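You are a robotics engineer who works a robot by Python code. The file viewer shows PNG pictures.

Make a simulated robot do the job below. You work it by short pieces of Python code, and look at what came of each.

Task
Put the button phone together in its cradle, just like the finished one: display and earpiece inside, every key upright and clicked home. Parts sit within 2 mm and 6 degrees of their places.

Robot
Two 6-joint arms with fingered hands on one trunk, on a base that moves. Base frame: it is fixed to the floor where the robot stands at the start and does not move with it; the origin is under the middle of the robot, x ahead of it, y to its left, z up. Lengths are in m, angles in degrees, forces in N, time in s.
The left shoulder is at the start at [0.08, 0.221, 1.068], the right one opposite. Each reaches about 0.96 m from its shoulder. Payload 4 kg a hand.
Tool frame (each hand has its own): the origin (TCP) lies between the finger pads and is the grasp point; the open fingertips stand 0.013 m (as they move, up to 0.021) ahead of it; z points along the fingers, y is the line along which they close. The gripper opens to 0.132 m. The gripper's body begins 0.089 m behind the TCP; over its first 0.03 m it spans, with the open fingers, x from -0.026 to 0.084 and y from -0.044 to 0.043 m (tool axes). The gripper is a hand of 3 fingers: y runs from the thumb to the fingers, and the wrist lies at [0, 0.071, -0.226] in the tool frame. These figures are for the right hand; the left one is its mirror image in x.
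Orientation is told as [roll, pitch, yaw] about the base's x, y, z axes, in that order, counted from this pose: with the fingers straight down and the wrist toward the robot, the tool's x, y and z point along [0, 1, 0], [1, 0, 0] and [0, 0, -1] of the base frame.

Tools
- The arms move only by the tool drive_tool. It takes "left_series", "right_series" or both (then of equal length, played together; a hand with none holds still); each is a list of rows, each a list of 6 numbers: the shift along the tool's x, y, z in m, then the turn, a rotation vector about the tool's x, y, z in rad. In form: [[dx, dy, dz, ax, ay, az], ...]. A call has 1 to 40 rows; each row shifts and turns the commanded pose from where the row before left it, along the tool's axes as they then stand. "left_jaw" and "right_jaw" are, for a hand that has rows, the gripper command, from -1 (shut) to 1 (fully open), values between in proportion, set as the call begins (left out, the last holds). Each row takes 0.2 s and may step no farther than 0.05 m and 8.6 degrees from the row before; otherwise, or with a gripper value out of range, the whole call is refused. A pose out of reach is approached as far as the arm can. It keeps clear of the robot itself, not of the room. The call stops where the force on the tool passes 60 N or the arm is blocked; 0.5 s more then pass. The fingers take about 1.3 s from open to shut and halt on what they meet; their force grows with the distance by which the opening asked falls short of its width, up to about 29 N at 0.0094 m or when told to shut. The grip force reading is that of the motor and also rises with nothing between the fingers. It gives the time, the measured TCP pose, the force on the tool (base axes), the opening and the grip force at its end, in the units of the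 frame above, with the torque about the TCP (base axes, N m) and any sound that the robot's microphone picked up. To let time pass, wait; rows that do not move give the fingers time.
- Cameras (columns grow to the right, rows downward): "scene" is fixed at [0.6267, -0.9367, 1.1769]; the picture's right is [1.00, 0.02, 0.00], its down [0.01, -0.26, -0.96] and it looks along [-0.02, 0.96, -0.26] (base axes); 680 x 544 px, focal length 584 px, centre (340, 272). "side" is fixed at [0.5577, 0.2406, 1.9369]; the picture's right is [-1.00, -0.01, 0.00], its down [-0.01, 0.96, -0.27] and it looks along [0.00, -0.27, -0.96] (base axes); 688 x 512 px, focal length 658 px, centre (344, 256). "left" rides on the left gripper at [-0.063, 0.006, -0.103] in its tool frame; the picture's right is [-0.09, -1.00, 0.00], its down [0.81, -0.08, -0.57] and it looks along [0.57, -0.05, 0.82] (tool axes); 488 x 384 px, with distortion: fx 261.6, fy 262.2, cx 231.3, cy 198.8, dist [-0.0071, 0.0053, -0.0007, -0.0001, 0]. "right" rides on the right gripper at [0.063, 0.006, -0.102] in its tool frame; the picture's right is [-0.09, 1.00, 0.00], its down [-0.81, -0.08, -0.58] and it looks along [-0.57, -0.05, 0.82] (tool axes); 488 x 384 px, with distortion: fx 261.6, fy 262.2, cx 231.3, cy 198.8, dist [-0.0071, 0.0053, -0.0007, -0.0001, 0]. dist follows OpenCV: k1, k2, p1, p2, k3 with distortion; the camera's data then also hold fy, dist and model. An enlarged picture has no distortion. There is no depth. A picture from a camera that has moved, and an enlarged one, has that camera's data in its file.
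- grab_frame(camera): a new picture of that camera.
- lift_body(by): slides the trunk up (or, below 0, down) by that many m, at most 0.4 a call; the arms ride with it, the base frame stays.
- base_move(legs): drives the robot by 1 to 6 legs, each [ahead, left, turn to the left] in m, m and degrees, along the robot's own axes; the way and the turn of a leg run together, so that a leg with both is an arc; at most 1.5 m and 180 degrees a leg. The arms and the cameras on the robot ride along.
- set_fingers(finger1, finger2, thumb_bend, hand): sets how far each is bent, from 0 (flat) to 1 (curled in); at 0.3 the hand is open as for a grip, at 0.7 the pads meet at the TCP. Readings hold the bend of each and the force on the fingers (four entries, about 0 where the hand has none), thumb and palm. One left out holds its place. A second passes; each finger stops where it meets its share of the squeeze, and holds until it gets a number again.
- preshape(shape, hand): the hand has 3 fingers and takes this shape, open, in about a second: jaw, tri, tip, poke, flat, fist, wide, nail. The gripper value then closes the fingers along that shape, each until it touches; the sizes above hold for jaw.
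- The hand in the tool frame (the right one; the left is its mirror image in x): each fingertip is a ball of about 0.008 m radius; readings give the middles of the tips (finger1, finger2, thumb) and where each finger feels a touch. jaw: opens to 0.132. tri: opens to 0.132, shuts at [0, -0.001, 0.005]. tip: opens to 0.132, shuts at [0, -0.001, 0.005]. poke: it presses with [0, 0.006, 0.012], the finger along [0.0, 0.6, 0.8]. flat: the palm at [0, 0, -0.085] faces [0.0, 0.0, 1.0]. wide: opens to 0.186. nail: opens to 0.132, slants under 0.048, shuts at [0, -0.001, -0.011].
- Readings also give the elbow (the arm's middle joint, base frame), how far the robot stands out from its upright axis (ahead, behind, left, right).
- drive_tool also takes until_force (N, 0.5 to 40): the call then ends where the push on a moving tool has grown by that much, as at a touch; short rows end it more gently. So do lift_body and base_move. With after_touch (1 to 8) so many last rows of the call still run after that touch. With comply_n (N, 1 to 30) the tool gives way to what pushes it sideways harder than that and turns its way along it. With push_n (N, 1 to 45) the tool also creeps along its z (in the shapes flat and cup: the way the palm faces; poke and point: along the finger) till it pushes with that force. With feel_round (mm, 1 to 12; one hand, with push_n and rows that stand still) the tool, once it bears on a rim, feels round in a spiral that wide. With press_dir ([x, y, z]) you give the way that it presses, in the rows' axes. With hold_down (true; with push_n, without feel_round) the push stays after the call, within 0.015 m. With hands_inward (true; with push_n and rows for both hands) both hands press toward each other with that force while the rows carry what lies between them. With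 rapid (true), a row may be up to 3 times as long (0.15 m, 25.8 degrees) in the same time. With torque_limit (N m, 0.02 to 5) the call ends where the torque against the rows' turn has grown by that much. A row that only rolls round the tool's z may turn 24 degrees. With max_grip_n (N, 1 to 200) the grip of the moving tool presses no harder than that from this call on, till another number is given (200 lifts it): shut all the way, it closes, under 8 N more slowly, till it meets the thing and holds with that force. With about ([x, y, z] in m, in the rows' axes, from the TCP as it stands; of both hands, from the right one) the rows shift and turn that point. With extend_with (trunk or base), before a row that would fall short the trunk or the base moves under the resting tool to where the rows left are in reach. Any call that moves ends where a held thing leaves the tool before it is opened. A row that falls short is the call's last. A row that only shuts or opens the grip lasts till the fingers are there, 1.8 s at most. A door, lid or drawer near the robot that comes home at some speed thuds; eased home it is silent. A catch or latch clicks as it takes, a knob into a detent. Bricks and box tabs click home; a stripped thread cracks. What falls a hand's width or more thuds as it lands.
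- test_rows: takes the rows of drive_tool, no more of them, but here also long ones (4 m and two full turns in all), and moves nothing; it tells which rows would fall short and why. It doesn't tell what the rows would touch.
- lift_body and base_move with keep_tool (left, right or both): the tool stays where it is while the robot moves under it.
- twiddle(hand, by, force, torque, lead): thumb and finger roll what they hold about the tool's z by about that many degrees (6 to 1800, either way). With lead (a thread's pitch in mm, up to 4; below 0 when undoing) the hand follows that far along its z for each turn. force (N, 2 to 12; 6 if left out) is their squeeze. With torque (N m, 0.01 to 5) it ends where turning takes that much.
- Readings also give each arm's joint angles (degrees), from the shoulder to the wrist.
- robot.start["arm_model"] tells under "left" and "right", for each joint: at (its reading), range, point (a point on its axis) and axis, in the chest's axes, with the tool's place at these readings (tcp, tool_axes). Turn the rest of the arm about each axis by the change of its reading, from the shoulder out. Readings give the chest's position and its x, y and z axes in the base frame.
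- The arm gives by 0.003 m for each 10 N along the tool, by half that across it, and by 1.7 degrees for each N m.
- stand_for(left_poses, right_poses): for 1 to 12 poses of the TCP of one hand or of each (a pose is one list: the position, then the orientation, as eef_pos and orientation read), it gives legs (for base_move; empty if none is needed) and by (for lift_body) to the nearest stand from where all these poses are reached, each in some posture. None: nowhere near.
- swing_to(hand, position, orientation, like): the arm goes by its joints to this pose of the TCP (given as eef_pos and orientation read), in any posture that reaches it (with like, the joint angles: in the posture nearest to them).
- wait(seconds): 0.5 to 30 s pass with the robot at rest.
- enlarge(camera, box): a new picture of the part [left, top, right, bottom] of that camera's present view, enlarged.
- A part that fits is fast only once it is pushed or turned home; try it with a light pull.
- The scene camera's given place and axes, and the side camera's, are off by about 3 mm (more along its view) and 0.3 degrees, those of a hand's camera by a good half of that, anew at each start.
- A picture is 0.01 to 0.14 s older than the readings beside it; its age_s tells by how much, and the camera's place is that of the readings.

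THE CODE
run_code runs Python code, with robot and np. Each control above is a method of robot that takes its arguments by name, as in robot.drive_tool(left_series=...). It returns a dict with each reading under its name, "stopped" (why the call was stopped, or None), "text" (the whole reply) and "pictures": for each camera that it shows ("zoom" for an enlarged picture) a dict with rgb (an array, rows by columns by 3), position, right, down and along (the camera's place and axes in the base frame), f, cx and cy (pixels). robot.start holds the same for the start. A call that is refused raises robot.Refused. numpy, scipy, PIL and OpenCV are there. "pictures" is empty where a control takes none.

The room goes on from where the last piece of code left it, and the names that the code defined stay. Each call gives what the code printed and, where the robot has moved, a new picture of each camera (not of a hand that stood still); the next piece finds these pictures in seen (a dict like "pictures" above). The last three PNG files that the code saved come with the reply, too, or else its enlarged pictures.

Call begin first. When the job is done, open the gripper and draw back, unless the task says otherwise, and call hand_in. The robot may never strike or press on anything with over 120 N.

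Request:
begin()

```text
The code runs in /workdir/runs/start0.
time: 0.0
left_eef_pos: [0.446, 0.5967, 0.5382]
left_orientation: [21.3, -19.5, -3.8]
left_force: [-0.1, 0.2, 0.4]
left_torque: [0.02, 0.02, -0.01]
left_opening: 0.1318
left_finger_force: 0.0
left_shape: jaw
left_bend: [0.3, 0.3, 0.3]
left_finger forces: [0.0, 0.0, 0.0, 0.0, 0.0, 0.0]
left_fingertips: [[-0.0121, 0.0738, 0.0053], [0.0117, 0.0741, 0.0054], [0.0, -0.075, 0.0034]]
left_joint angles: [39.6, 12.9, 0.0, 91.7, -28.4, -107.1, -40.4]
left_elbow: [0.1726, 0.2997, 0.7114]
right_eef_pos: [0.2747, -0.1998, 1.1272]
right_orientation: [0.0, 0.1, 0.0]
right_force: [-0.2, -0.8, 0.6]
right_torque: [-0.01, 0.01, 0.02]
right_opening: 0.1316
right_finger_force: 0.1
right_shape: jaw
right_bend: [0.3, 0.3, 0.3]
right_finger forces: [0.1, 0.0, 0.0, 0.1, 0.0, 0.0]
right_fingertips: [[0.0123, 0.074, 0.0048], [-0.0121, 0.0735, 0.0054], [0.0003, -0.0751, 0.0037]]
right_joint angles: [-4.4, 78.1, 0.0, 127.2, -3.1, 114.9, 2.0]
right_elbow: [0.4527, -0.1897, 1.0278]
trunk travel left (down, up): [-0.321, 0.519]
robot x, y, heading: [-0.0015, -0.0038, 0.1]
stands out: [0.53, 0.29, 0.616, 0.297]
chest position: [0.0023, 0.0009, 1.0676]
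chest axes: [[1.0, 0.0, -0.0025], [0.0, 1.0, -0.0008], [0.0025, 0.0008, 1.0]]
at 0 s; pictures: scene, right, left, side
```

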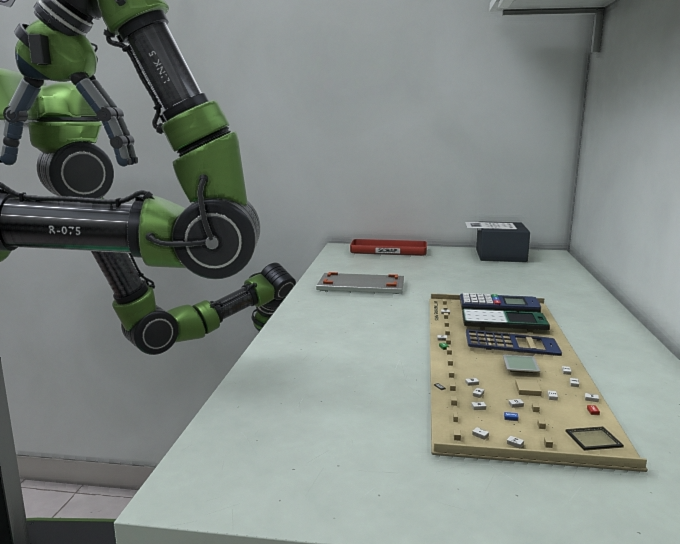

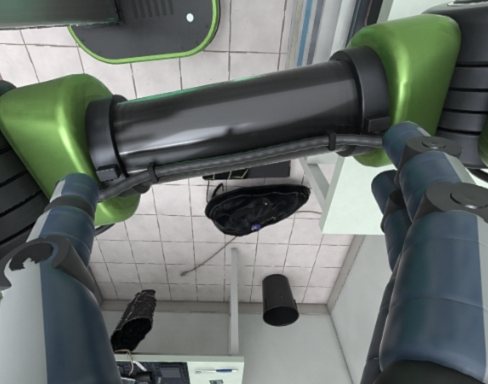

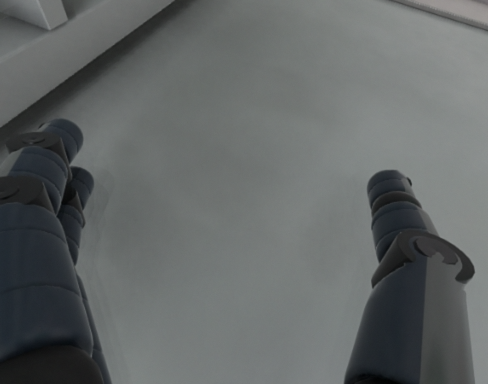

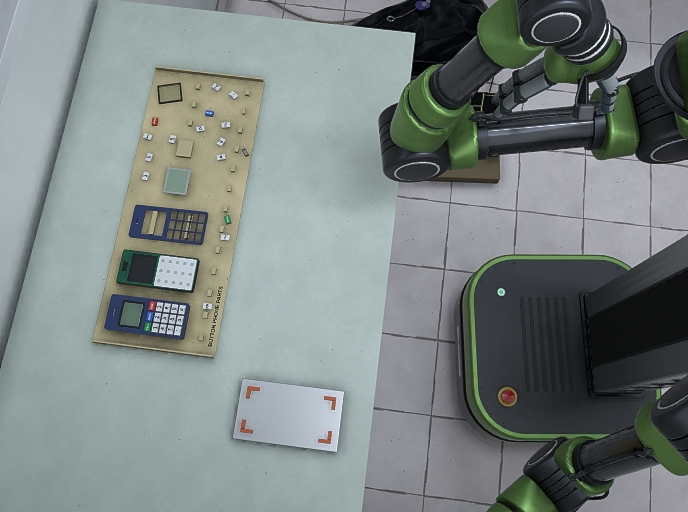

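```python
from PIL import Image
import json
print(robot.start.keys())
print(robot.start['arm_model'])
for k,v in robot.start['pictures'].items():
    print(k,{kk:vv for kk,vv in v.items() if kk!='rgb'})
def save(r,name,cam='zoom'):
    Image.fromarray(r['pictures'][cam]['rgb']).save(name)
z1=robot.enlarge(camera='side',box=[130,55,280,205]); save(z1,'a.png')
z2=robot.enlarge(camera='side',box=[85,195,245,365]); save(z2,'b.png')
z3=robot.enlarge(camera='side',box=[220,350,360,470]); save(z3,'c.png')
print(z1['text'])
print({kk:vv for kk,vv in z1['pictures']['zoom'].items() if kk!='rgb'}, z1['pictures']['zoom']['rgb'].shape)
```

```text
dict_keys(['stopped', 'text', 'time', 'left_eef_pos', 'left_orientation', 'left_force', 'left_torque', 'left_opening', 'left_finger_force', 'left_shape', 'left_bend', 'left_finger forces', 'left_fingertips', 'left_joint angles', 'left_elbow', 'right_eef_pos', 'right_orientation', 'right_force', 'right_torque', 'right_opening', 'right_finger_force', 'right_shape', 'right_bend', 'right_finger forces', 'right_fingertips', 'right_joint angles', 'right_elbow', 'trunk travel left (down, up)', 'robot x, y, heading', 'stands out', 'chest position', 'chest axes', 'pictures', 'arm_model'])
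{'left': {'at': [39.61, 12.9, 0.0, 91.71, -28.44, -107.15, -40.45], 'range': [[-107.0, 107.0], [-66.0, 124.0], [0.0, 0.0], [2.0, 147.0], [-164.0, 164.0], [-115.0, 115.0], [-172.0, 172.0]], 'point': [[0.077, 0.2199, 0.1041], [0.0773, 0.22, 0.0005], [0.0969, 0.2361, -0.1091], [0.1712, 0.2972, -0.3562], [0.2602, 0.3709, -0.3651], [0.4334, 0.5143, -0.3058], [0.4093, 0.5356, -0.368]], 'axis': [[-0.0025, -0.0008, 1.0], [0.6376, -0.7704, 0.001], [0.0, 0.0, 0.0], [0.6376, -0.7704, 0.001], [-0.7448, -0.6168, -0.2547], [0.6544, -0.6003, -0.4597], [0.3444, -0.3046, 0.888]], 'slides': [False, False, False, False, False, False, False], 'tcp': [0.4433, 0.5965, -0.5273], 'tool_axes': [[-0.0612, 0.9366, 0.345], [0.939, -0.0631, 0.338], [0.3384, 0.3447, -0.8756]]}, 'right': {'at': [-4.36, 78.1, 0.0, 127.16, -3.08, 114.87, 2.05], 'range': [[-107.0, 107.0], [-66.0, 124.0], [0.0, 0.0], [2.0, 147.0], [-164.0, 164.0], [-115.0, 115.0], [-172.0, 172.0]], 'point': [[0.077, -0.2218, 0.1038], [0.0773, -0.2217, 0.0002], [0.1871, -0.2133, -0.0227], [0.4511, -0.1932, -0.039], [0.4384, -0.1942, 0.0761], [0.3389, -0.2019, 0.2862], [0.2941, -0.2019, 0.2324]], 'axis': [[0.0025, 0.0008, -1.0], [0.076, -0.9971, -0.0006], [0.0, 0.0, 0.0], [0.076, -0.9971, -0.0006], [-0.4278, -0.0332, 0.9033], [0.0275, -0.9993, -0.0237], [-0.6397, 0.0006, -0.7686]], 'slides': [False, False, False, False, False, False, False], 'tcp': [0.2691, -0.2018, 0.0603], 'tool_axes': [[0.0, 1.0, 0.0008], [1.0, 0.0, 0.004], [0.004, 0.0008, -1.0]]}}
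scene {'position': array([ 0.6267, -0.9367,  1.1769]), 'right': array([0.9998, 0.0197, 0.    ]), 'down': array([ 0.0052, -0.2633, -0.9647]), 'along': array([-0.019 ,  0.9645, -0.2633]), 'f': 584.1, 'cx': 340.0, 'cy': 272.0, 'age_s': 0.04}
right {'position': array([ 0.2803, -0.1374,  1.2287]), 'right': array([ 0.9957, -0.0932, -0.0013]), 'down': array([-0.0754, -0.814 ,  0.576 ]), 'along': array([-0.0547, -0.5733, -0.8175]), 'f': 261.6, 'cx': 231.3, 'cy': 198.8, 'fy': 262.2, 'dist': array([-0.0071,  0.0053, -0.0007, -0.0001,  0.    ]), 'model': 'radial', 'age_s': 0.034}
left {'position': array([0.4226, 0.5031, 0.6082]), 'right': array([-0.9313, -0.0252, -0.3635]), 'down': array([-0.312 ,  0.5703,  0.7599]), 'along': array([ 0.1882,  0.821 , -0.5389]), 'f': 261.6, 'cx': 231.3, 'cy': 198.8, 'fy': 262.2, 'dist': array([-0.0071,  0.0053, -0.0007, -0.0001,  0.    ]), 'model': 'radial', 'age_s': 0.027}
side {'position': array([0.5577, 0.2406, 1.9369]), 'right': array([-1.    , -0.0059,  0.    ]), 'down': array([-0.0057,  0.9624, -0.2716]), 'along': array([ 0.0016, -0.2716, -0.9624]), 'f': 657.6, 'cx': 344.0, 'cy': 256.0, 'age_s': 0.035}
3.41 times; it has an f, cx and cy of its own
{'position': array([0.5577, 0.2406, 1.9369]), 'right': array([-1.    , -0.0059,  0.    ]), 'down': array([-0.0057,  0.9624, -0.2716]), 'along': array([ 0.0016, -0.2716, -0.9624]), 'f': 2244.5, 'cx': 818.5, 'cy': 686.1, 'age_s': 0.035} (512, 688, 3)
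at 0 s; pictures: a.png, b.png, c.png
```

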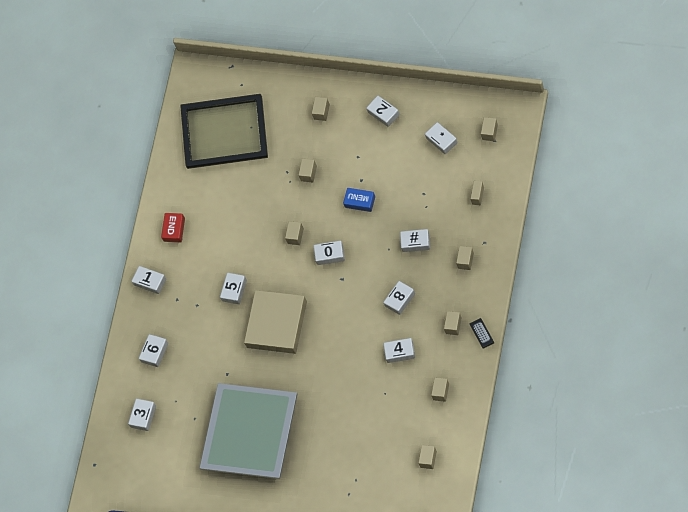

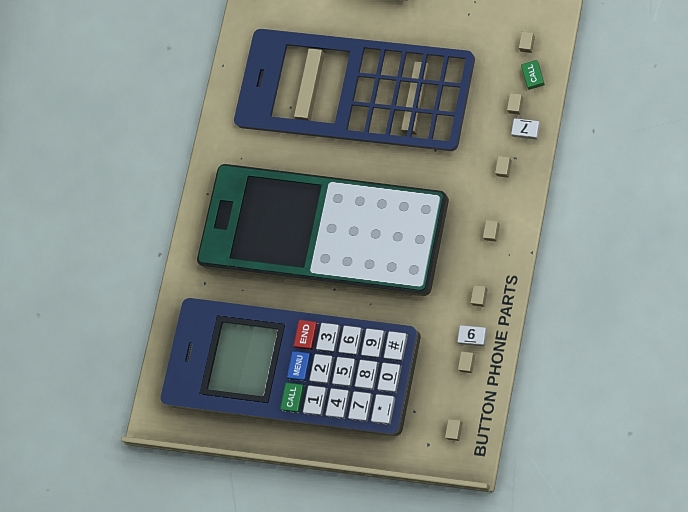

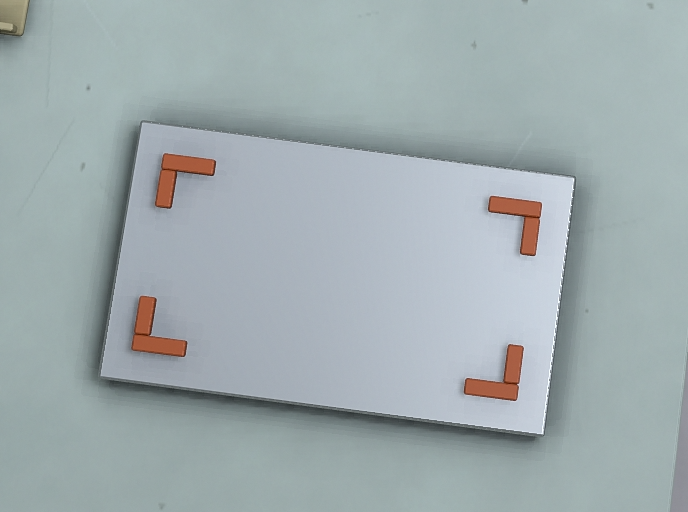

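```python
z1=robot.enlarge(camera='scene',box=[450,280,570,370]); save(z1,'a.png')
z2=robot.enlarge(camera='scene',box=[425,345,635,480]); save(z2,'b.png')
z3=robot.enlarge(camera='scene',box=[305,225,445,315]); save(z3,'c.png')
```

```text
at 0 s; pictures: a.png, b.png, c.png
```

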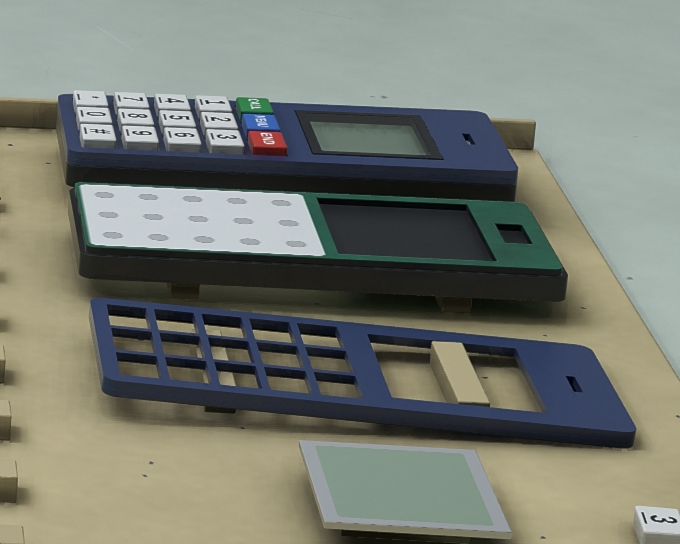

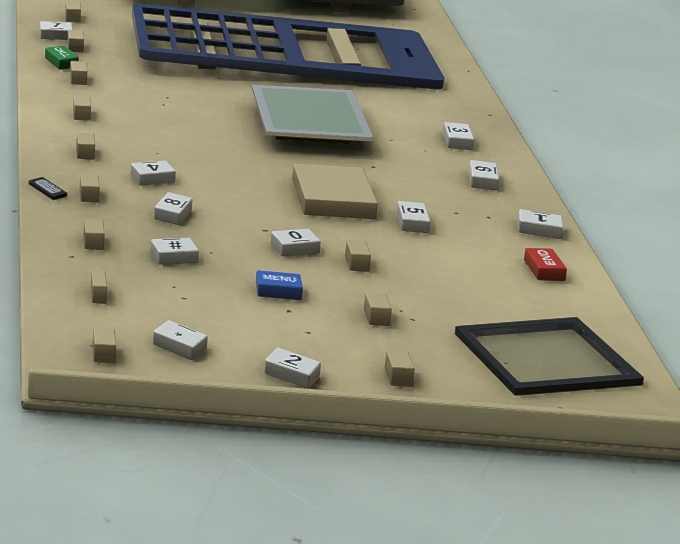

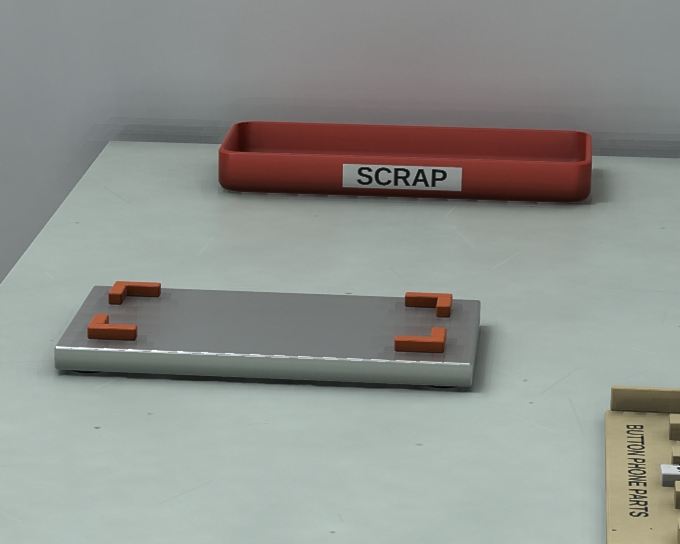

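```python
z1=robot.enlarge(camera='side',box=[95,270,210,355]); save(z1,'a.png')
z2=robot.enlarge(camera='side',box=[105,200,220,298]); save(z2,'b.png')
z3=robot.enlarge(camera='side',box=[135,70,250,200]); save(z3,'c.png')
```

```text
at 0 s; pictures: a.png, b.png, c.png
```

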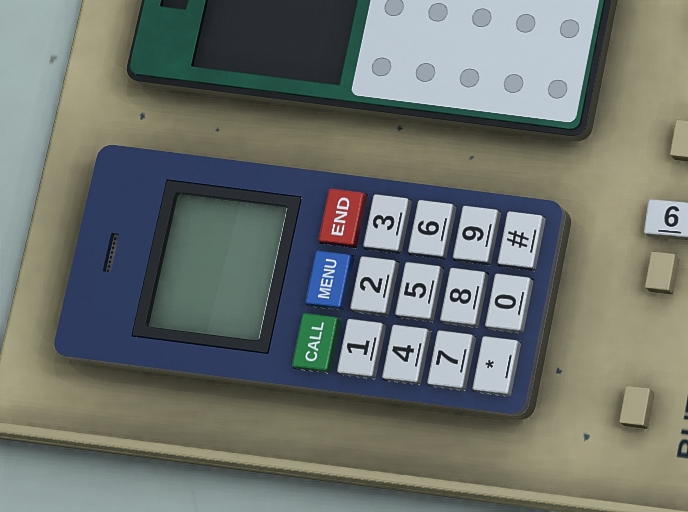

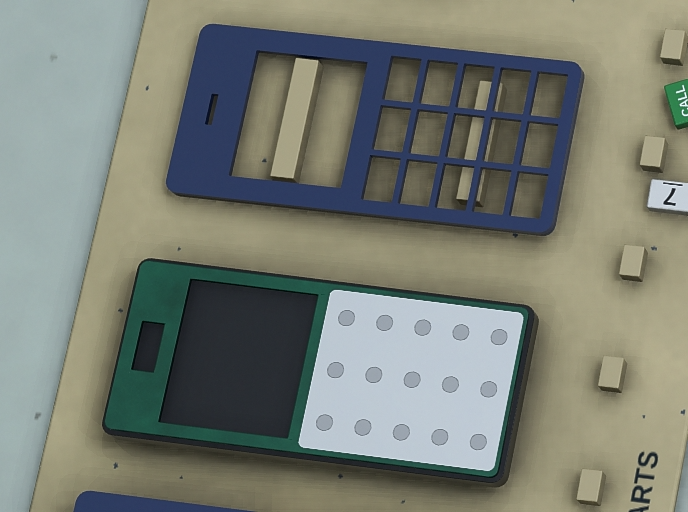

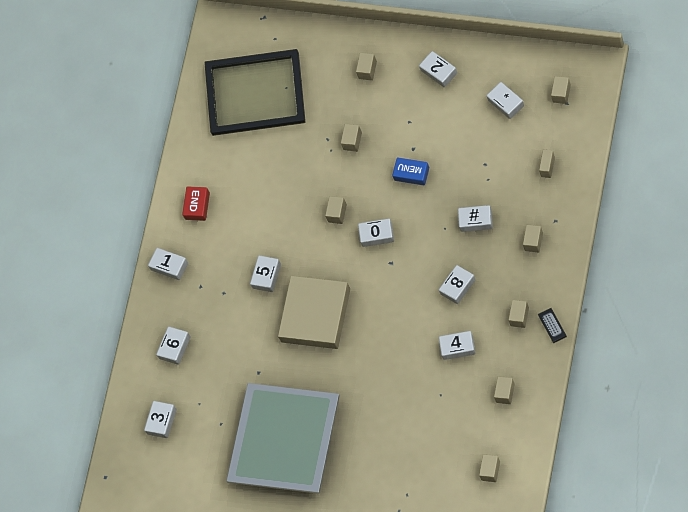

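```python
import cv2
from scipy.spatial.transform import Rotation as Rot
np.set_printoptions(precision=4,suppress=True,linewidth=150)
def ray(c,u,v):
    x=(u-c['cx'])/c['f']; y=(v-c['cy'])/c.get('fy',c['f'])
    if 'dist' in c and c['dist'] is not None:
        K=np.array([[c['f'],0,c['cx']],[0,c.get('fy',c['f']),c['cy']],[0,0,1]])
        x,y=cv2.undistortPoints(np.array([[[u,v]]],float),K,np.array(c['dist']))[0,0]
    d=np.array(c['along'])+x*np.array(c['right'])+y*np.array(c['down'])
    return np.array(c['position'],float),d/np.linalg.norm(d)
def onz(c,u,v,z):
    o,d=ray(c,u,v); return o+d*(z-o[2])/d[2]
def proj(c,p):
    q=np.array(p)-c['position']; z=q@c['along']
    return np.array([c['cx']+c['f']*(q@c['right'])/z, c['cy']+c.get('fy',c['f'])*(q@c['down'])/z])
def tri(obs):
    A=np.zeros((3,3));b=np.zeros(3);rs=[ray(*o) for o in obs]
    for o,d in rs:
        M=np.eye(3)-np.outer(d,d);A+=M;b+=M@o
    p=np.linalg.solve(A,b)
    return p,[round(float(np.linalg.norm(np.cross(p-o,d)))*1000,2) for o,d in rs]
S=robot.start['pictures']['side'];C=robot.start['pictures']['scene']
sc1=robot.enlarge(camera='scene',box=[425,345,635,480])['pictures']['zoom']
sd1=z3['pictures']['zoom']
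pts={'2':((437,67),(293,361)),'star':((505,98),(180,334)),'MENU':((411,169),(279,279)),'#':((475,215),(175,246)),'END':((196,201),(545,258)),'3':((160,418),(458,129)),'4':((456,343),(153,168)),'ear':((552,325),(47,186)),'disp':((283,437),(312,111))}
for k,(a,b) in pts.items(): print(k,tri([(sd1,*a),(sc1,*b)]))
print('table corner',tri([(S,415,33),(C,115,521)]))
print('cradle corner',tri([(S,344,391),(C,316.5,282.5)]))
for n,p in {'tableedge':(362,511),'far':(99,0)}.items(): print(n,onz(S,*p,0.83))
print('base front',onz(S,459,340,0.25),onz(S,459,340,0.1))
print('column',onz(S,585,340,0.3))
```

```text
2 (array([ 0.799 , -0.3915,  0.8473]), [0.11, 0.11])
star (array([ 0.7661, -0.3754,  0.8472]), [0.12, 0.12])
MENU (array([ 0.8082, -0.3383,  0.8473]), [0.32, 0.32])
# (array([ 0.777 , -0.3149,  0.8472]), [0.24, 0.24])
END (array([ 0.907 , -0.3214,  0.8472]), [0.36, 0.36])
3 (array([ 0.9142, -0.2129,  0.8475]), [0.46, 0.46])
4 (array([ 0.782 , -0.2505,  0.847 ]), [0.05, 0.05])
ear (array([ 0.739 , -0.2611,  0.8441]), [0.01, 0.01])
disp (array([ 0.857 , -0.2027,  0.8505]), [0.43, 0.43])
table corner (array([ 0.4259, -0.5143,  0.8395]), [0.16, 0.16])
cradle corner (array([0.5586, 0.162 , 0.8554]), [0.4, 0.4])
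tableedge [0.5287 0.3458 0.83  ]
far [ 1.044  -0.5916  0.83  ]
base front [ 0.2633 -0.0127  0.25  ] [ 0.2371 -0.0352  0.1   ]
column [-0.0425 -0.007   0.3   ]
at 0 s; pictures: 011_zoom.png
```

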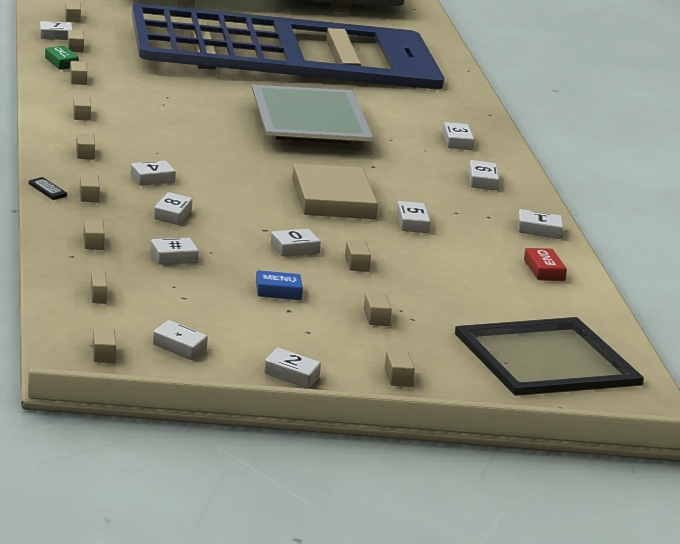

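```python
import time
from scipy.optimize import least_squares
R0=np.array([[0,1,0],[1,0,0],[0,0,-1.]]).T
def Rof(o): return Rot.from_euler('xyz',o,degrees=True).as_matrix()@R0
def ori(R): return Rot.from_matrix(R@R0.T).as_euler('xyz',degrees=True)
print(Rof(robot.start['left_orientation']).T)
AM=robot.start['arm_model']
def fk(h,q):
    m=AM[h];R=np.eye(3);t=np.zeros(3);pts=[]
    for i in range(7):
        p=np.array(m['point'][i]);a=np.array(m['axis'][i]);pts.append(R@p+t)
        if np.linalg.norm(a)<.5: continue
        Ri=Rot.from_rotvec(a/np.linalg.norm(a)*np.radians(q[i]-m['at'][i])).as_matrix()
        t=t+R@(p-Ri@p);R=R@Ri
    return R@np.array(m['tcp'])+t,R@np.array(m['tool_axes']).T,np.array(pts)
def ik(h,p,R,q0):
    rg=np.array(AM[h]['range']);idx=[0,1,3,4,5,6]
    def f(x):
        q=np.zeros(7);q[idx]=x;a,b,_=fk(h,q)
        return np.r_[a-p,0.2*Rot.from_matrix(b@R.T).as_rotvec()]
    s=least_squares(f,np.clip(np.array(q0,float)[idx],rg[idx,0]+1,rg[idx,1]-1),bounds=(rg[idx,0],rg[idx,1]),max_nfev=40)
    q=np.zeros(7);q[idx]=s.x
    return q,np.linalg.norm(s.fun)
for chest in ([0.22,0.08,1.30],[0.25,0.1,1.38]):
  print(chest)
  for n,p in {'crad':[0.61,0.21,0.87],'END':[0.92,-0.3,0.845],'star':[0.77,-0.38,0.845],'back':[0.88,-0.04,0.86],'6':[0.79,0.02,0.845]}.items():
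    out=[]
    for sgn in (1,-1):
      q=[0,40,0,50,0,50,0]
      for d in range(0,181,20):
        y=180+sgn*d
        q2,e=ik('right',np.array(p)-chest,Rof([0,0,y]),q)
        if e<1e-3: q=q2; out.append((y,np.round(q).astype(int).tolist(),round(fk('right',q)[2][3][2]+chest[2],2)))
    out.sort(); print(n,[o[0] for o in out],[o for o in out if o[0]==180][:1])
```

```text
[[-0.0592  0.9377  0.3424]
 [ 0.9406 -0.0625  0.3338]
 [ 0.3344  0.3418 -0.8783]]
[0.22, 0.08, 1.3]
crad [160, 180, 180, 200] [(180, [-56, 12, 0, 110, 148, 96, 44], np.float64(0.94))]
END [60, 80, 100, 120, 140, 220, 240, 260, 280] []
star [60, 80, 100, 120, 220, 240] []
back [100, 120, 140, 160, 220, 240, 260, 280] []
6 [120, 140, 160, 220, 240, 260, 280] []
[0.25, 0.1, 1.38]
crad [140, 160, 180, 180, 200] [(180, [-57, 3, 0, 108, 147, 87, 52], np.float64(1.01))]
END [60, 80, 100, 120, 140, 220, 240, 260] []
star [40, 60, 80, 100, 120, 220, 240, 260] []
back [80, 100, 120, 140, 160, 220, 240, 260, 280, 300] []
6 [100, 120, 140, 160, 220, 240, 260, 280, 300] []
at 0 s; pictures: none, as the robot has not moved
```

```python
def yawset(h,p,chest,step=10):
    res={}
    for fam,q0s in {'neg':[[0,40,0,50,60,-70,120],[0,40,0,50,-60,-70,-120]],'pos':[[0,40,0,50,120,70,60],[0,40,0,50,-120,70,-60]]}.items():
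        ok=[]
        for y in range(0,360,step):
            for q0 in q0s:
                q,e=ik(h,np.array(p)-chest,Rof([0,0,y]),q0)
                if e<1e-3 and (q[5]<0)==(fam=='neg'): ok.append(y);break
        res[fam]=ok
    return res
def rng(l,step=10):
    o=[];
    for y in l:
        if o and y-o[-1][1]==step:o[-1][1]=y
        else:o.append([y,y])
    return o
t=time.time()
for chest in ([0.25,0.1,1.40],[0.33,0.12,1.5]):
  print(chest)
  for n,p in {'crad':[0.61,0.21,0.87],'END':[0.92,-0.3,0.845],'star':[0.77,-0.38,0.845],'back':[0.88,-0.04,0.86]}.items():
    r=yawset('right',p,chest); print(n,{k:rng(v) for k,v in r.items()})
print(time.time()-t)
```

```text
[0.25, 0.1, 1.4]
crad {'neg': [[130, 220], [240, 330]], 'pos': [[130, 200], [250, 330]]}
END {'neg': [[60, 150], [170, 270]], 'pos': [[60, 140], [190, 270]]}
star {'neg': [[40, 140], [160, 260]], 'pos': [[40, 130], [170, 260]]}
back {'neg': [[60, 180], [200, 310]], 'pos': [[60, 160], [210, 310]]}
[0.33, 0.12, 1.5]
crad {'neg': [[120, 230], [250, 350]], 'pos': [[120, 220], [260, 350]]}
END {'neg': [[50, 150], [170, 270]], 'pos': [[50, 140], [180, 270]]}
star {'neg': [[0, 130], [150, 290], [350, 350]], 'pos': [[0, 120], [160, 290], [350, 350]]}
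back {'neg': [[40, 180], [200, 330]], 'pos': [[40, 170], [210, 330]]}
33.32257342338562
at 0 s; pictures: none, as the robot has not moved
```

```python
last=dict(robot.start)
def upd(r):
    for k,v in r.items():
        if k!='pictures': last[k]=v
    return r
def pose(h='right'): return np.array(last[h+'_eef_pos'],float),Rof(last[h+'_orientation'])
def rows_to(p0,Ra,p1,Rb,step=0.03,astep=6.0,n=None):
    rv=Rot.from_matrix(Ra.T@Rb).as_rotvec();d=np.array(p1)-p0
    if n is None: n=max(1,int(np.ceil(max(np.linalg.norm(d)/step,np.degrees(np.linalg.norm(rv))/astep)-1e-9)))
    rows=[];R=Ra.copy()
    for i in range(n):
        rows.append([*map(float,R.T@d/n),*map(float,rv/n)]);R=R@Rot.from_rotvec(rv/n).as_matrix()
    return rows
def st(h='right'):
    print(f"t={last['time']} {h} pos",last[h+'_eef_pos'],'ori',last[h+'_orientation'],'F',last[h+'_force'],'open',last[h+'_opening'],'grip',last[h+'_finger_force'],'q',last[h+'_joint angles'],'stopped',last.get('stopped'))
def drive(h,rows,jaw=None,**kw):
    a={h+'_series':rows}
    if jaw is not None:a[h+'_jaw']=float(jaw)
    return upd(robot.drive_tool(**a,**kw))
def test(h,p,R):
    p0,Ra=pose(h); return robot.test_rows(**{h+'_series':rows_to(p0,Ra,p,R)})['text']
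def Rz(a): return Rot.from_euler('z',a,degrees=True).as_matrix()
print('wall',onz(C,25,478,0),onz(C,140,489,0),'table end',onz(C,329,243,.839),onz(C,570,250,.839))
p,R=pose('left')
for a in (-40,-60,-80):
    print(a,test('left',p+[-0.12,-0.10,0],Rz(a)@R))
```

```text
wall [-0.4582  0.7423  0.    ] [-0.0537  0.6912  0.    ] table end [0.567  0.5962 0.839 ] [1.1842 0.5255 0.839 ]
-40 every row is in reach
left fingertips at the last pose, as now bent (base frame): [[0.372, 0.44, 0.554], [0.385, 0.458, 0.563], [0.276, 0.546, 0.51]]
-60 every row is in reach
left fingertips at the last pose, as now bent (base frame): [[0.349, 0.427, 0.554], [0.368, 0.44, 0.562], [0.296, 0.56, 0.51]]
-80 every row is in reach
left fingertips at the last pose, as now bent (base frame): [[0.324, 0.423, 0.554], [0.346, 0.429, 0.562], [0.32, 0.566, 0.51]]
at 0 s; pictures: scene, side
```

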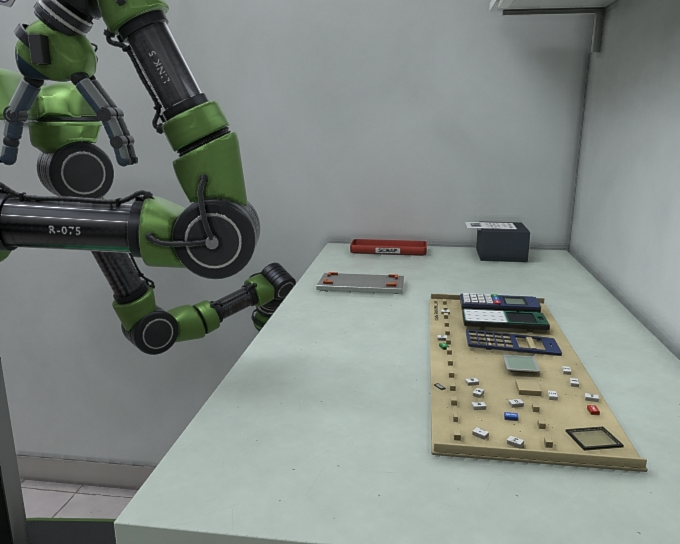

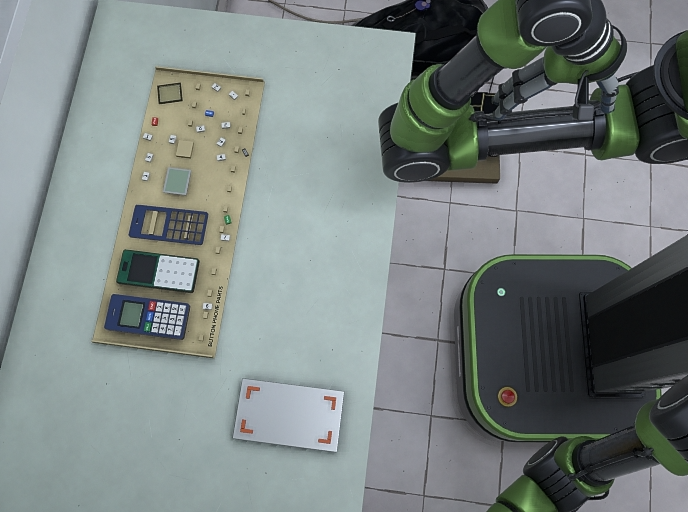

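```python
p,R=pose('left')
p1=p+[-0.10,-0.13,0.0]
print(test('left',p1,R))
r=drive('left',rows_to(p,R,p1,R,step=0.02));st('left');print(last['left_elbow'])
p,R=pose('left')
print(test('left',p,Rz(-80)@R))
r=drive('left',rows_to(p,R,p,Rz(-80)@R));st('left');print(r['text'])
```

```text
every row is in reach
left fingertips at the last pose, as now bent (base frame): [[0.418, 0.453, 0.555], [0.416, 0.475, 0.563], [0.276, 0.473, 0.51]]
t=2.4 left pos [0.3452, 0.465, 0.5388] ori [21.4, -19.4, -3.8] F [-0.2, 0.4, -0.1] open 0.1318 grip 0.0 q [32.5, -11.0, 0.0, 118.8, -28.8, -113.3, -35.7] stopped None
[0.0515, 0.1997, 0.6925]
every row is in reach
left fingertips at the last pose, as now bent (base frame): [[0.344, 0.393, 0.555], [0.366, 0.399, 0.563], [0.34, 0.536, 0.51]]
t=5.8 left pos [0.3473, 0.4658, 0.538] ori [21.7, -19.2, -84.0] F [0.4, 0.5, -0.1] open 0.1318 grip 0.1 q [52.8, -11.4, 0.0, 119.0, -2.8, -79.8, -125.8] stopped None
time: 5.8
left_eef_pos: [0.3473, 0.4658, 0.538]
left_orientation: [21.7, -19.2, -84.0]
left_force: [0.4, 0.5, -0.1]
left_torque: [0.01, -0.02, 0.0]
left_opening: 0.1318
left_finger_force: 0.1
left_shape: jaw
left_bend: [0.3, 0.3, 0.3]
left_finger forces: [0.0, 0.0, 0.0, 0.0, 0.0, 0.0]
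left_fingertips: [[-0.0121, 0.0738, 0.0053], [0.0117, 0.0741, 0.0054], [0.0, -0.075, 0.0034]]
left_joint angles: [52.8, -11.4, 0.0, 119.0, -2.8, -79.8, -125.8]
left_elbow: [0.0564, 0.1907, 0.6919]
right_eef_pos: [0.2755, -0.2008, 1.1271]
right_orientation: [-0.1, 0.1, 0.0]
right_force: [0.0, 0.0, -0.7]
right_torque: [-0.01, 0.02, 0.04]
right_opening: 0.1316
right_finger_force: 0.1
right_shape: jaw
right_bend: [0.3, 0.3, 0.3]
right_finger forces: [0.1, 0.0, 0.0, 0.1, 0.0, 0.1]
right_fingertips: [[0.0123, 0.074, 0.0048], [-0.0121, 0.0735, 0.0054], [0.0003, -0.0751, 0.0037]]
right_joint angles: [-4.4, 78.0, 0.0, 127.1, -3.0, 115.0, 2.1]
right_elbow: [0.4515, -0.1926, 1.0267]
left joints allow a turn about the tool's z of: [40.0, -50.0]
trunk travel left (down, up): [-0.321, 0.519]
robot x, y, heading: [-0.0015, -0.0038, 0.1]
stands out: [0.526, 0.29, 0.551, 0.297]
chest position: [0.0015, 0.0011, 1.0698]
chest axes: [[1.0, 0.0, -0.002], [0.0, 1.0, -0.0004], [0.002, 0.0004, 1.0]]
at 6 s; pictures: scene, left, side
```

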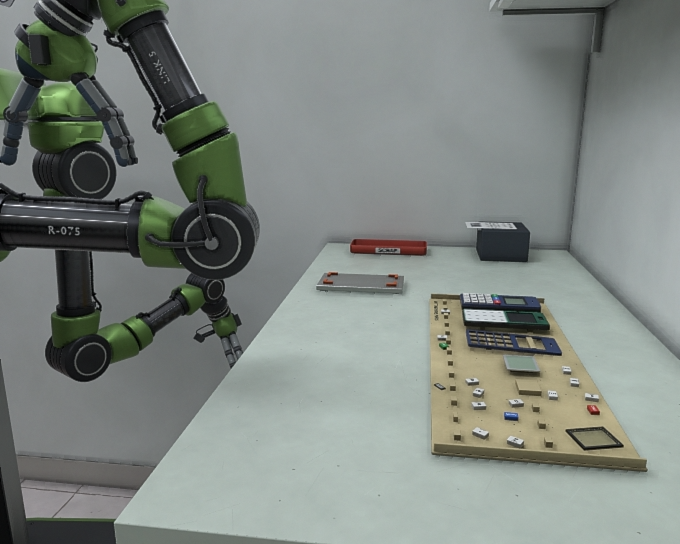

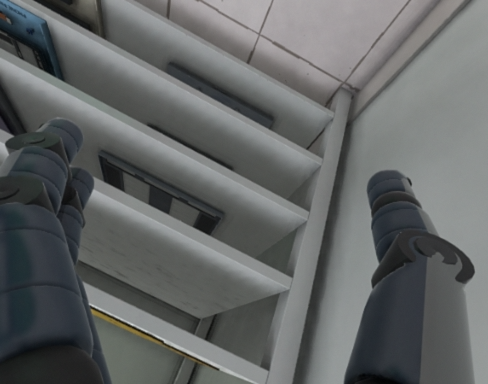

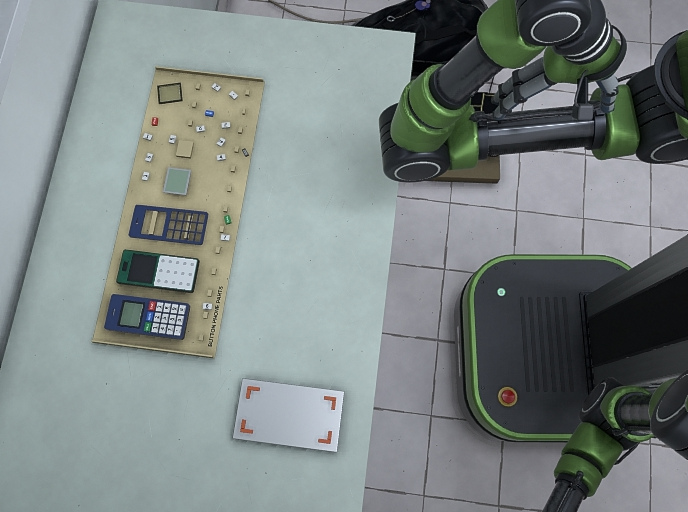

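```python
L=seen['left']
print('post foot',onz(L,346,88,0.0))
p,R=pose('left')
print(test('left',p,Rz(-38)@R))
r=drive('left',rows_to(p,R,p,Rz(-38)@R));st('left')
```

```text
post foot [0.5797 0.5894 0.    ]
every row is in reach
left fingertips at the last pose, as now bent (base frame): [[0.299, 0.41, 0.555], [0.32, 0.401, 0.563], [0.384, 0.525, 0.51]]
t=8.6 left pos [0.3462, 0.4664, 0.5387] ori [21.5, -19.6, -121.7] F [-0.9, 0.3, 0.1] open 0.1318 grip 0.0 q [56.1, -3.6, 0.0, 111.5, 15.6, -84.9, -165.1] stopped None
at 9 s; pictures: scene, left, side
```

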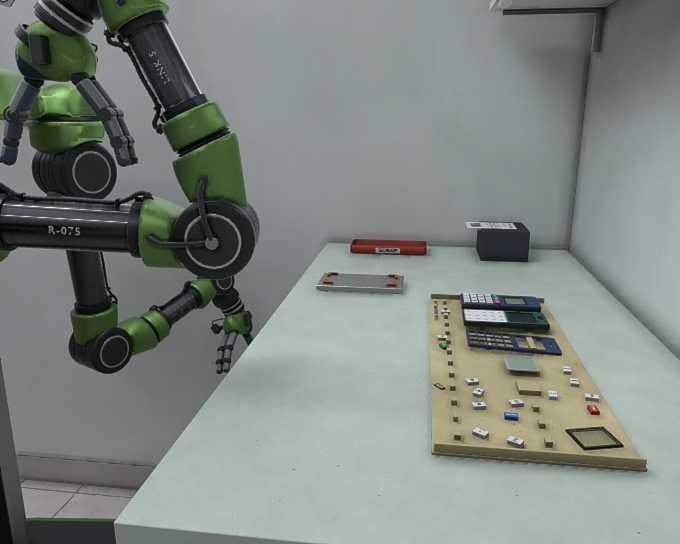

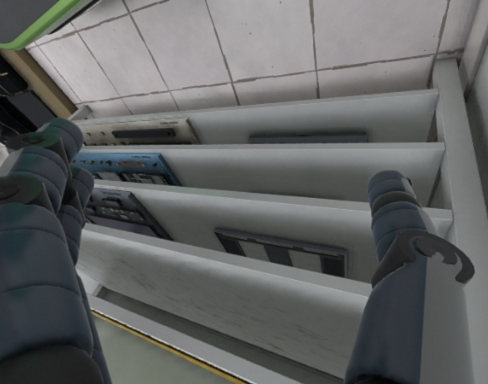

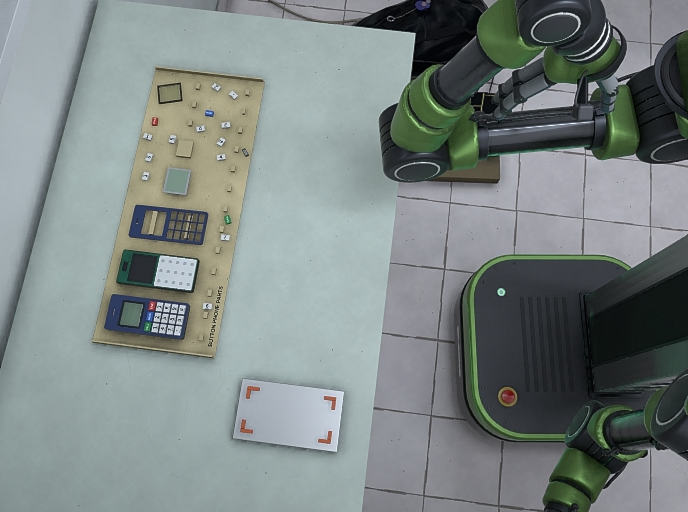

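```python
L=seen['left']
print('posts',onz(L,445,62,0.0),onz(L,80,108,0.0),'base corner',onz(L,20,48,0.22),onz(L,100,8,0.22))
p,R=pose('left')
r=drive('left',rows_to(p,R,p,Rz(50)@R));st('left')
r=upd(robot.lift_body(by=0.25));st('left');st('right');print(last['chest position'])
ch=np.array(last['chest position'])
for q in ([20,-35,0,100,0,-60,-90],[25,-30,0,95,0,-60,-90],[15,-40,0,105,0,-60,-90]):
    a,b,pts=fk('left',q);print(q,a+ch,ori(b),pts[3]+ch,pts[5]+ch)
    print(test('left',a+ch,b))
```

```text
posts [0.5894 0.595  0.    ] [ 0.4519 -0.5363  0.    ] base corner [ 0.2343 -0.1684  0.22  ] [0.2564 0.1163 0.22  ]
t=11.0 left pos [0.345, 0.4681, 0.5382] ori [21.4, -19.7, -72.0] F [0.1, -0.2, 0.0] open 0.1318 grip 0.0 q [50.6, -13.0, 0.0, 120.4, -9.0, -81.5, -112.4] stopped None
t=14.7 left pos [0.3462, 0.4667, 0.7887] ori [21.4, -19.7, -72.1] F [0.1, 0.5, 0.2] open 0.1318 grip 0.0 q [50.6, -12.9, 0.0, 120.7, -8.9, -81.8, -112.6] stopped None
t=14.7 right pos [0.2756, -0.2015, 1.376] ori [-0.1, 0.1, 0.0] F [-0.3, -1.3, 0.2] open 0.1316 grip 0.1 q [-4.4, 78.2, 0.0, 126.9, -3.1, 114.9, 2.1] stopped None
[0.0029, 0.0016, 1.3142]
[20, -35, 0, 100, 0, -60, -90] [0.2343 0.181  0.5897] [  6.7235 -39.8062 -74.3145] [-0.0918  0.1589  0.9853] [0.1848 0.2596 0.8072]
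left hand would fall short: row 5, 6, 7, 8, 9, 10, 11, 12, 13 (row 5: the arm would meet the robot's body; short by 0.028 m and 2.0 degrees; the last pose is in reach with the trunk moved by 0.15 m; with extend_with the robot looks for a place from which the rows are in reach)
left fingertips at the last pose, as now bent (base frame): [[0.242, 0.12, 0.631], [0.264, 0.128, 0.633], [0.222, 0.235, 0.537]]
[25, -30, 0, 95, 0, -60, -90] [0.264  0.2068 0.575 ] [  6.7233 -39.8193 -69.3145] [-0.059   0.1565  0.9706] [0.2078 0.2809 0.7925]
left hand would fall short: row 5, 6, 7, 8, 9, 10, 11, 12 (row 5: the arm would meet the robot's body; short by 0.009 m and 1.0 degrees; the last pose is in reach with the trunk moved by 0.1 m; with extend_with the robot looks for a place from which the rows are in reach)
left fingertips at the last pose, as now bent (base frame): [[0.277, 0.147, 0.616], [0.299, 0.157, 0.618], [0.247, 0.259, 0.523]]
[15, -40, 0, 105, 0, -60, -90] [0.2031 0.1606 0.6069] [  6.7221 -39.7931 -79.3136] [-0.1237  0.1669  1.0025] [0.1607 0.2432 0.8244]
left hand would fall short: row 4, 5, 6, 7, 8, 9, 10, 11, 12, 13 (row 4: the arm would meet the robot's body; short by 0.02 m and 2.0 degrees; the last pose is in reach with the trunk moved by 0.15 m; with extend_with the robot looks for a place from which the rows are in reach)
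left fingertips at the last pose, as now bent (base frame): [[0.205, 0.099, 0.648], [0.228, 0.105, 0.65], [0.195, 0.215, 0.554]]
at 15 s; pictures: scene, right, left, side
```

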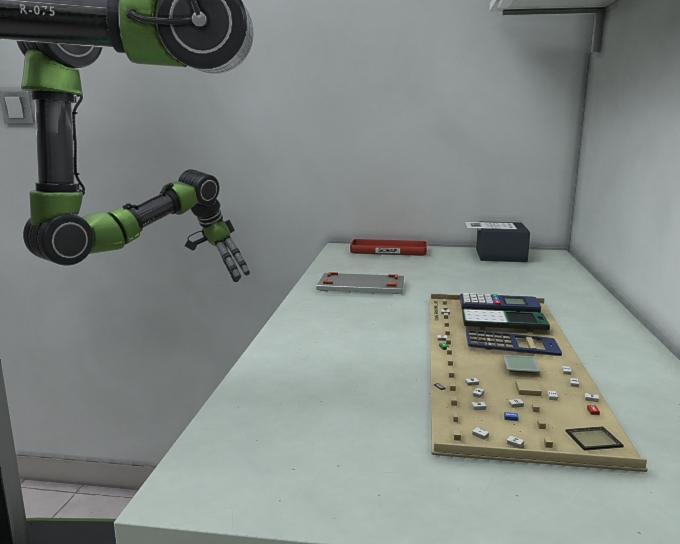

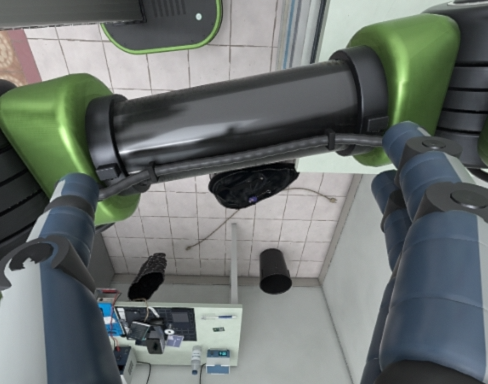

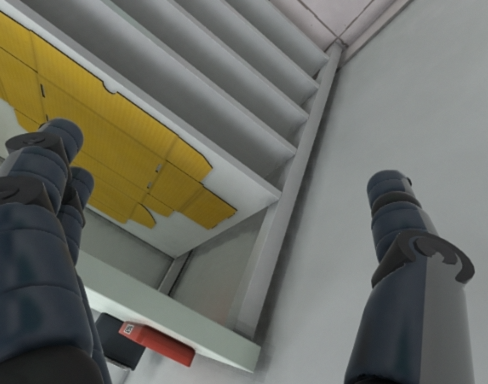

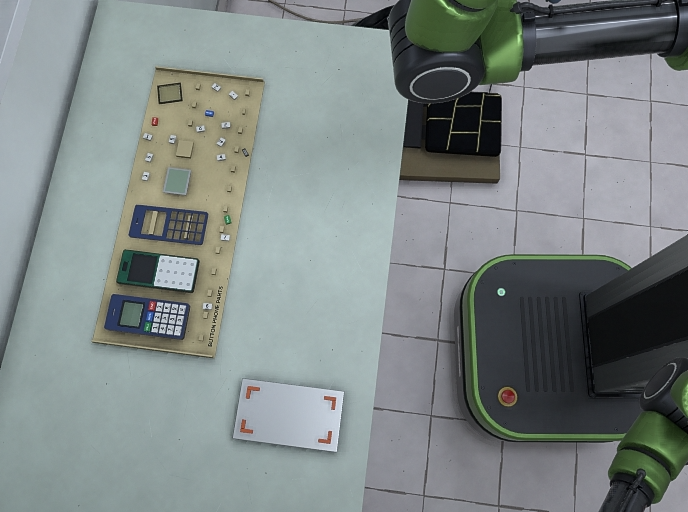

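```python
for p1,o in (([0.36,0.42,1.05],[25,-25,-85]),([0.34,0.42,1.02],[30,-20,-100]),([0.18,0.42,0.72],[15,-20,-50]),([0.2,0.42,0.72],[10,-10,-60])):
    print(p1,o,test('left',np.array(p1),Rof(o)))
    q,e=ik('left',np.array(p1)-ch,Rof(o),last['left_joint angles']);print(q,e,fk('left',q)[2][[3,5]]+ch)
```

```text
[0.36, 0.42, 1.05] [25, -25, -85] left hand would fall short: row 7, 8, 9 (row 7: joint 5 at its end (1 is at the shoulder); short by 0.021 m and 1.0 degrees; the last pose is in reach with the trunk moved by 0.1 m; with extend_with the robot looks for a place from which the rows are in reach)
left fingertips at the last pose, as now bent (base frame): [[0.356, 0.348, 1.072], [0.378, 0.354, 1.081], [0.355, 0.486, 1.015]]
[  52.7314    2.7116    0.      147.        7.9397 -115.     -118.4907] 0.0471889075943262 [[0.1149 0.2662 0.9421]
 [0.2384 0.4293 1.2188]]
[0.34, 0.42, 1.02] [30, -20, -100] left hand would fall short: row 8 (row 8: joint 3, 5 at its end (1 is at the shoulder); short by 0.019 m and 2.0 degrees; the last pose is in reach with the trunk moved by 0.05 m; with extend_with the robot looks for a place from which the rows are in reach)
left fingertips at the last pose, as now bent (base frame): [[0.319, 0.349, 1.035], [0.34, 0.349, 1.046], [0.353, 0.488, 0.991]]
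[  56.867     1.6656    0.      147.       14.5735 -115.     -131.1171] 0.013862429645179416 [[0.1079 0.2628 0.9411]
 [0.222  0.4387 1.214 ]]
[0.18, 0.42, 0.72] [15, -20, -50] every row is in reach
left fingertips at the last pose, as now bent (base frame): [[0.219, 0.358, 0.737], [0.235, 0.375, 0.743], [0.136, 0.473, 0.69]]
[  73.6261  -32.4435    0.      123.9062  -11.2792  -70.4595 -114.2053] 1.860578252077837e-11 [[0.0334 0.0596 0.9777]
 [0.1301 0.3886 0.949 ]]
[0.2, 0.42, 0.72] [10, -10, -60] left hand would fall short: row 4, 5, 6 (row 4: the arm would meet the robot's body; short by 0.018 m and 2.0 degrees; the last pose is in reach with the trunk moved by 0.15 m; with extend_with the robot looks for a place from which the rows are in reach)
left fingertips at the last pose, as now bent (base frame): [[0.228, 0.351, 0.725], [0.248, 0.363, 0.729], [0.164, 0.484, 0.702]]
[  56.4571  -31.1458    0.      123.5683  -24.2685  -72.2742 -108.7881] 2.265327761595125e-10 [[-0.0081  0.0873  0.9739]
 [ 0.1816  0.3735  0.9511]]
at 15 s; pictures: scene, side
```

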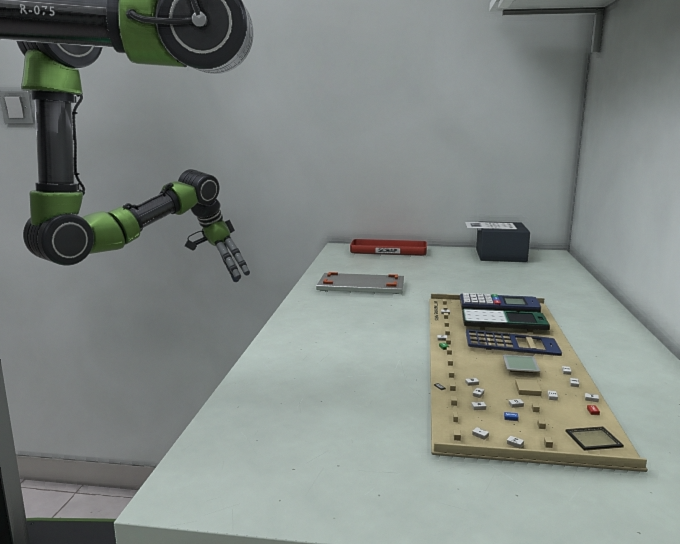

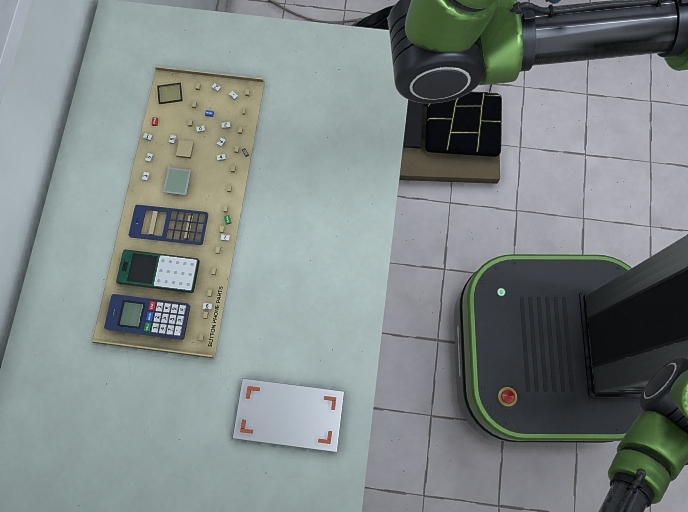

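```python
p,R=pose('left')
pa=np.array([0.40,0.43,0.95]);Ra=Rof([25,-25,-85]);pb=np.array([0.49,0.42,1.04])
rows=rows_to(p,R,pa,Ra)+rows_to(pa,Ra,pb,Ra)
t=robot.test_rows(left_series=rows)['text'];print(t)
if t.startswith('every'):
    drive('left',rows);st('left');print(last['left_elbow'],last['stands out'])
```

```text
left hand would fall short: row 8, 9, 10, 11 (row 8: joint 5 at its end (1 is at the shoulder); short by 0.006 m and 0.0 degrees; the last pose is in reach with the trunk moved by 0.05 m; with extend_with the robot looks for a place from which the rows are in reach)
left fingertips at the last pose, as now bent (base frame): [[0.487, 0.349, 1.063], [0.508, 0.355, 1.072], [0.485, 0.487, 1.005]]
at 15 s; pictures: scene, side
```

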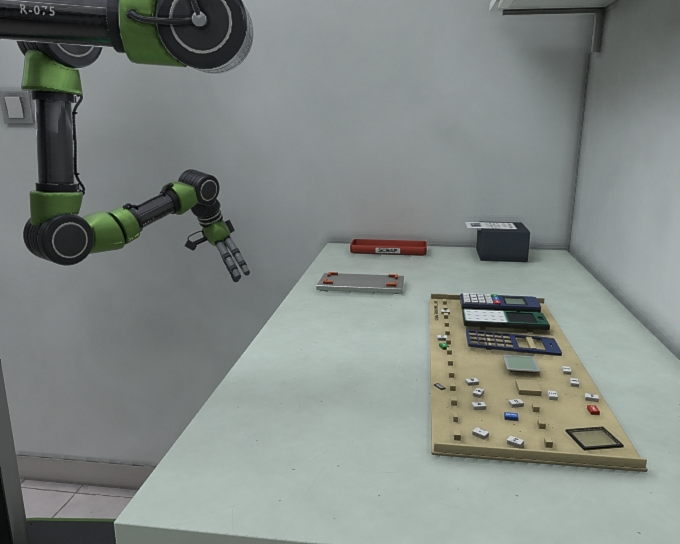

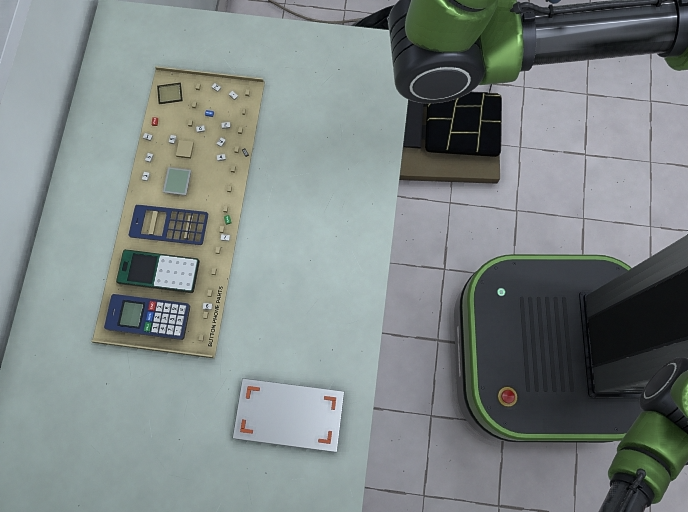

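```python
p,R=pose('left')
pa=np.array([0.41,0.43,0.95]);Ra=Rof([35,-20,-95]);pb=np.array([0.52,0.42,1.03])
rows=rows_to(p,R,pa,Ra)+rows_to(pa,Ra,pb,Ra)
t=robot.test_rows(left_series=rows)['text'];print(t)
if t.startswith('every'):
    drive('left',rows);st('left');print(last['left_elbow'],last['stands out'])
```

```text
every row is in reach
left fingertips at the last pose, as now bent (base frame): [[0.506, 0.348, 1.045], [0.526, 0.351, 1.058], [0.527, 0.49, 1.002]]
t=17.4 left pos [0.5186, 0.4195, 1.0308] ori [35.2, -19.7, -94.9] F [0.4, -0.3, -0.1] open 0.1318 grip 0.0 q [33.7, 16.7, 0.0, 129.0, -1.9, -109.4, -111.7] stopped None
[0.2026, 0.3021, 0.9701] [0.541, 0.29, 0.509, 0.297]
at 17 s; pictures: scene, left, side
```

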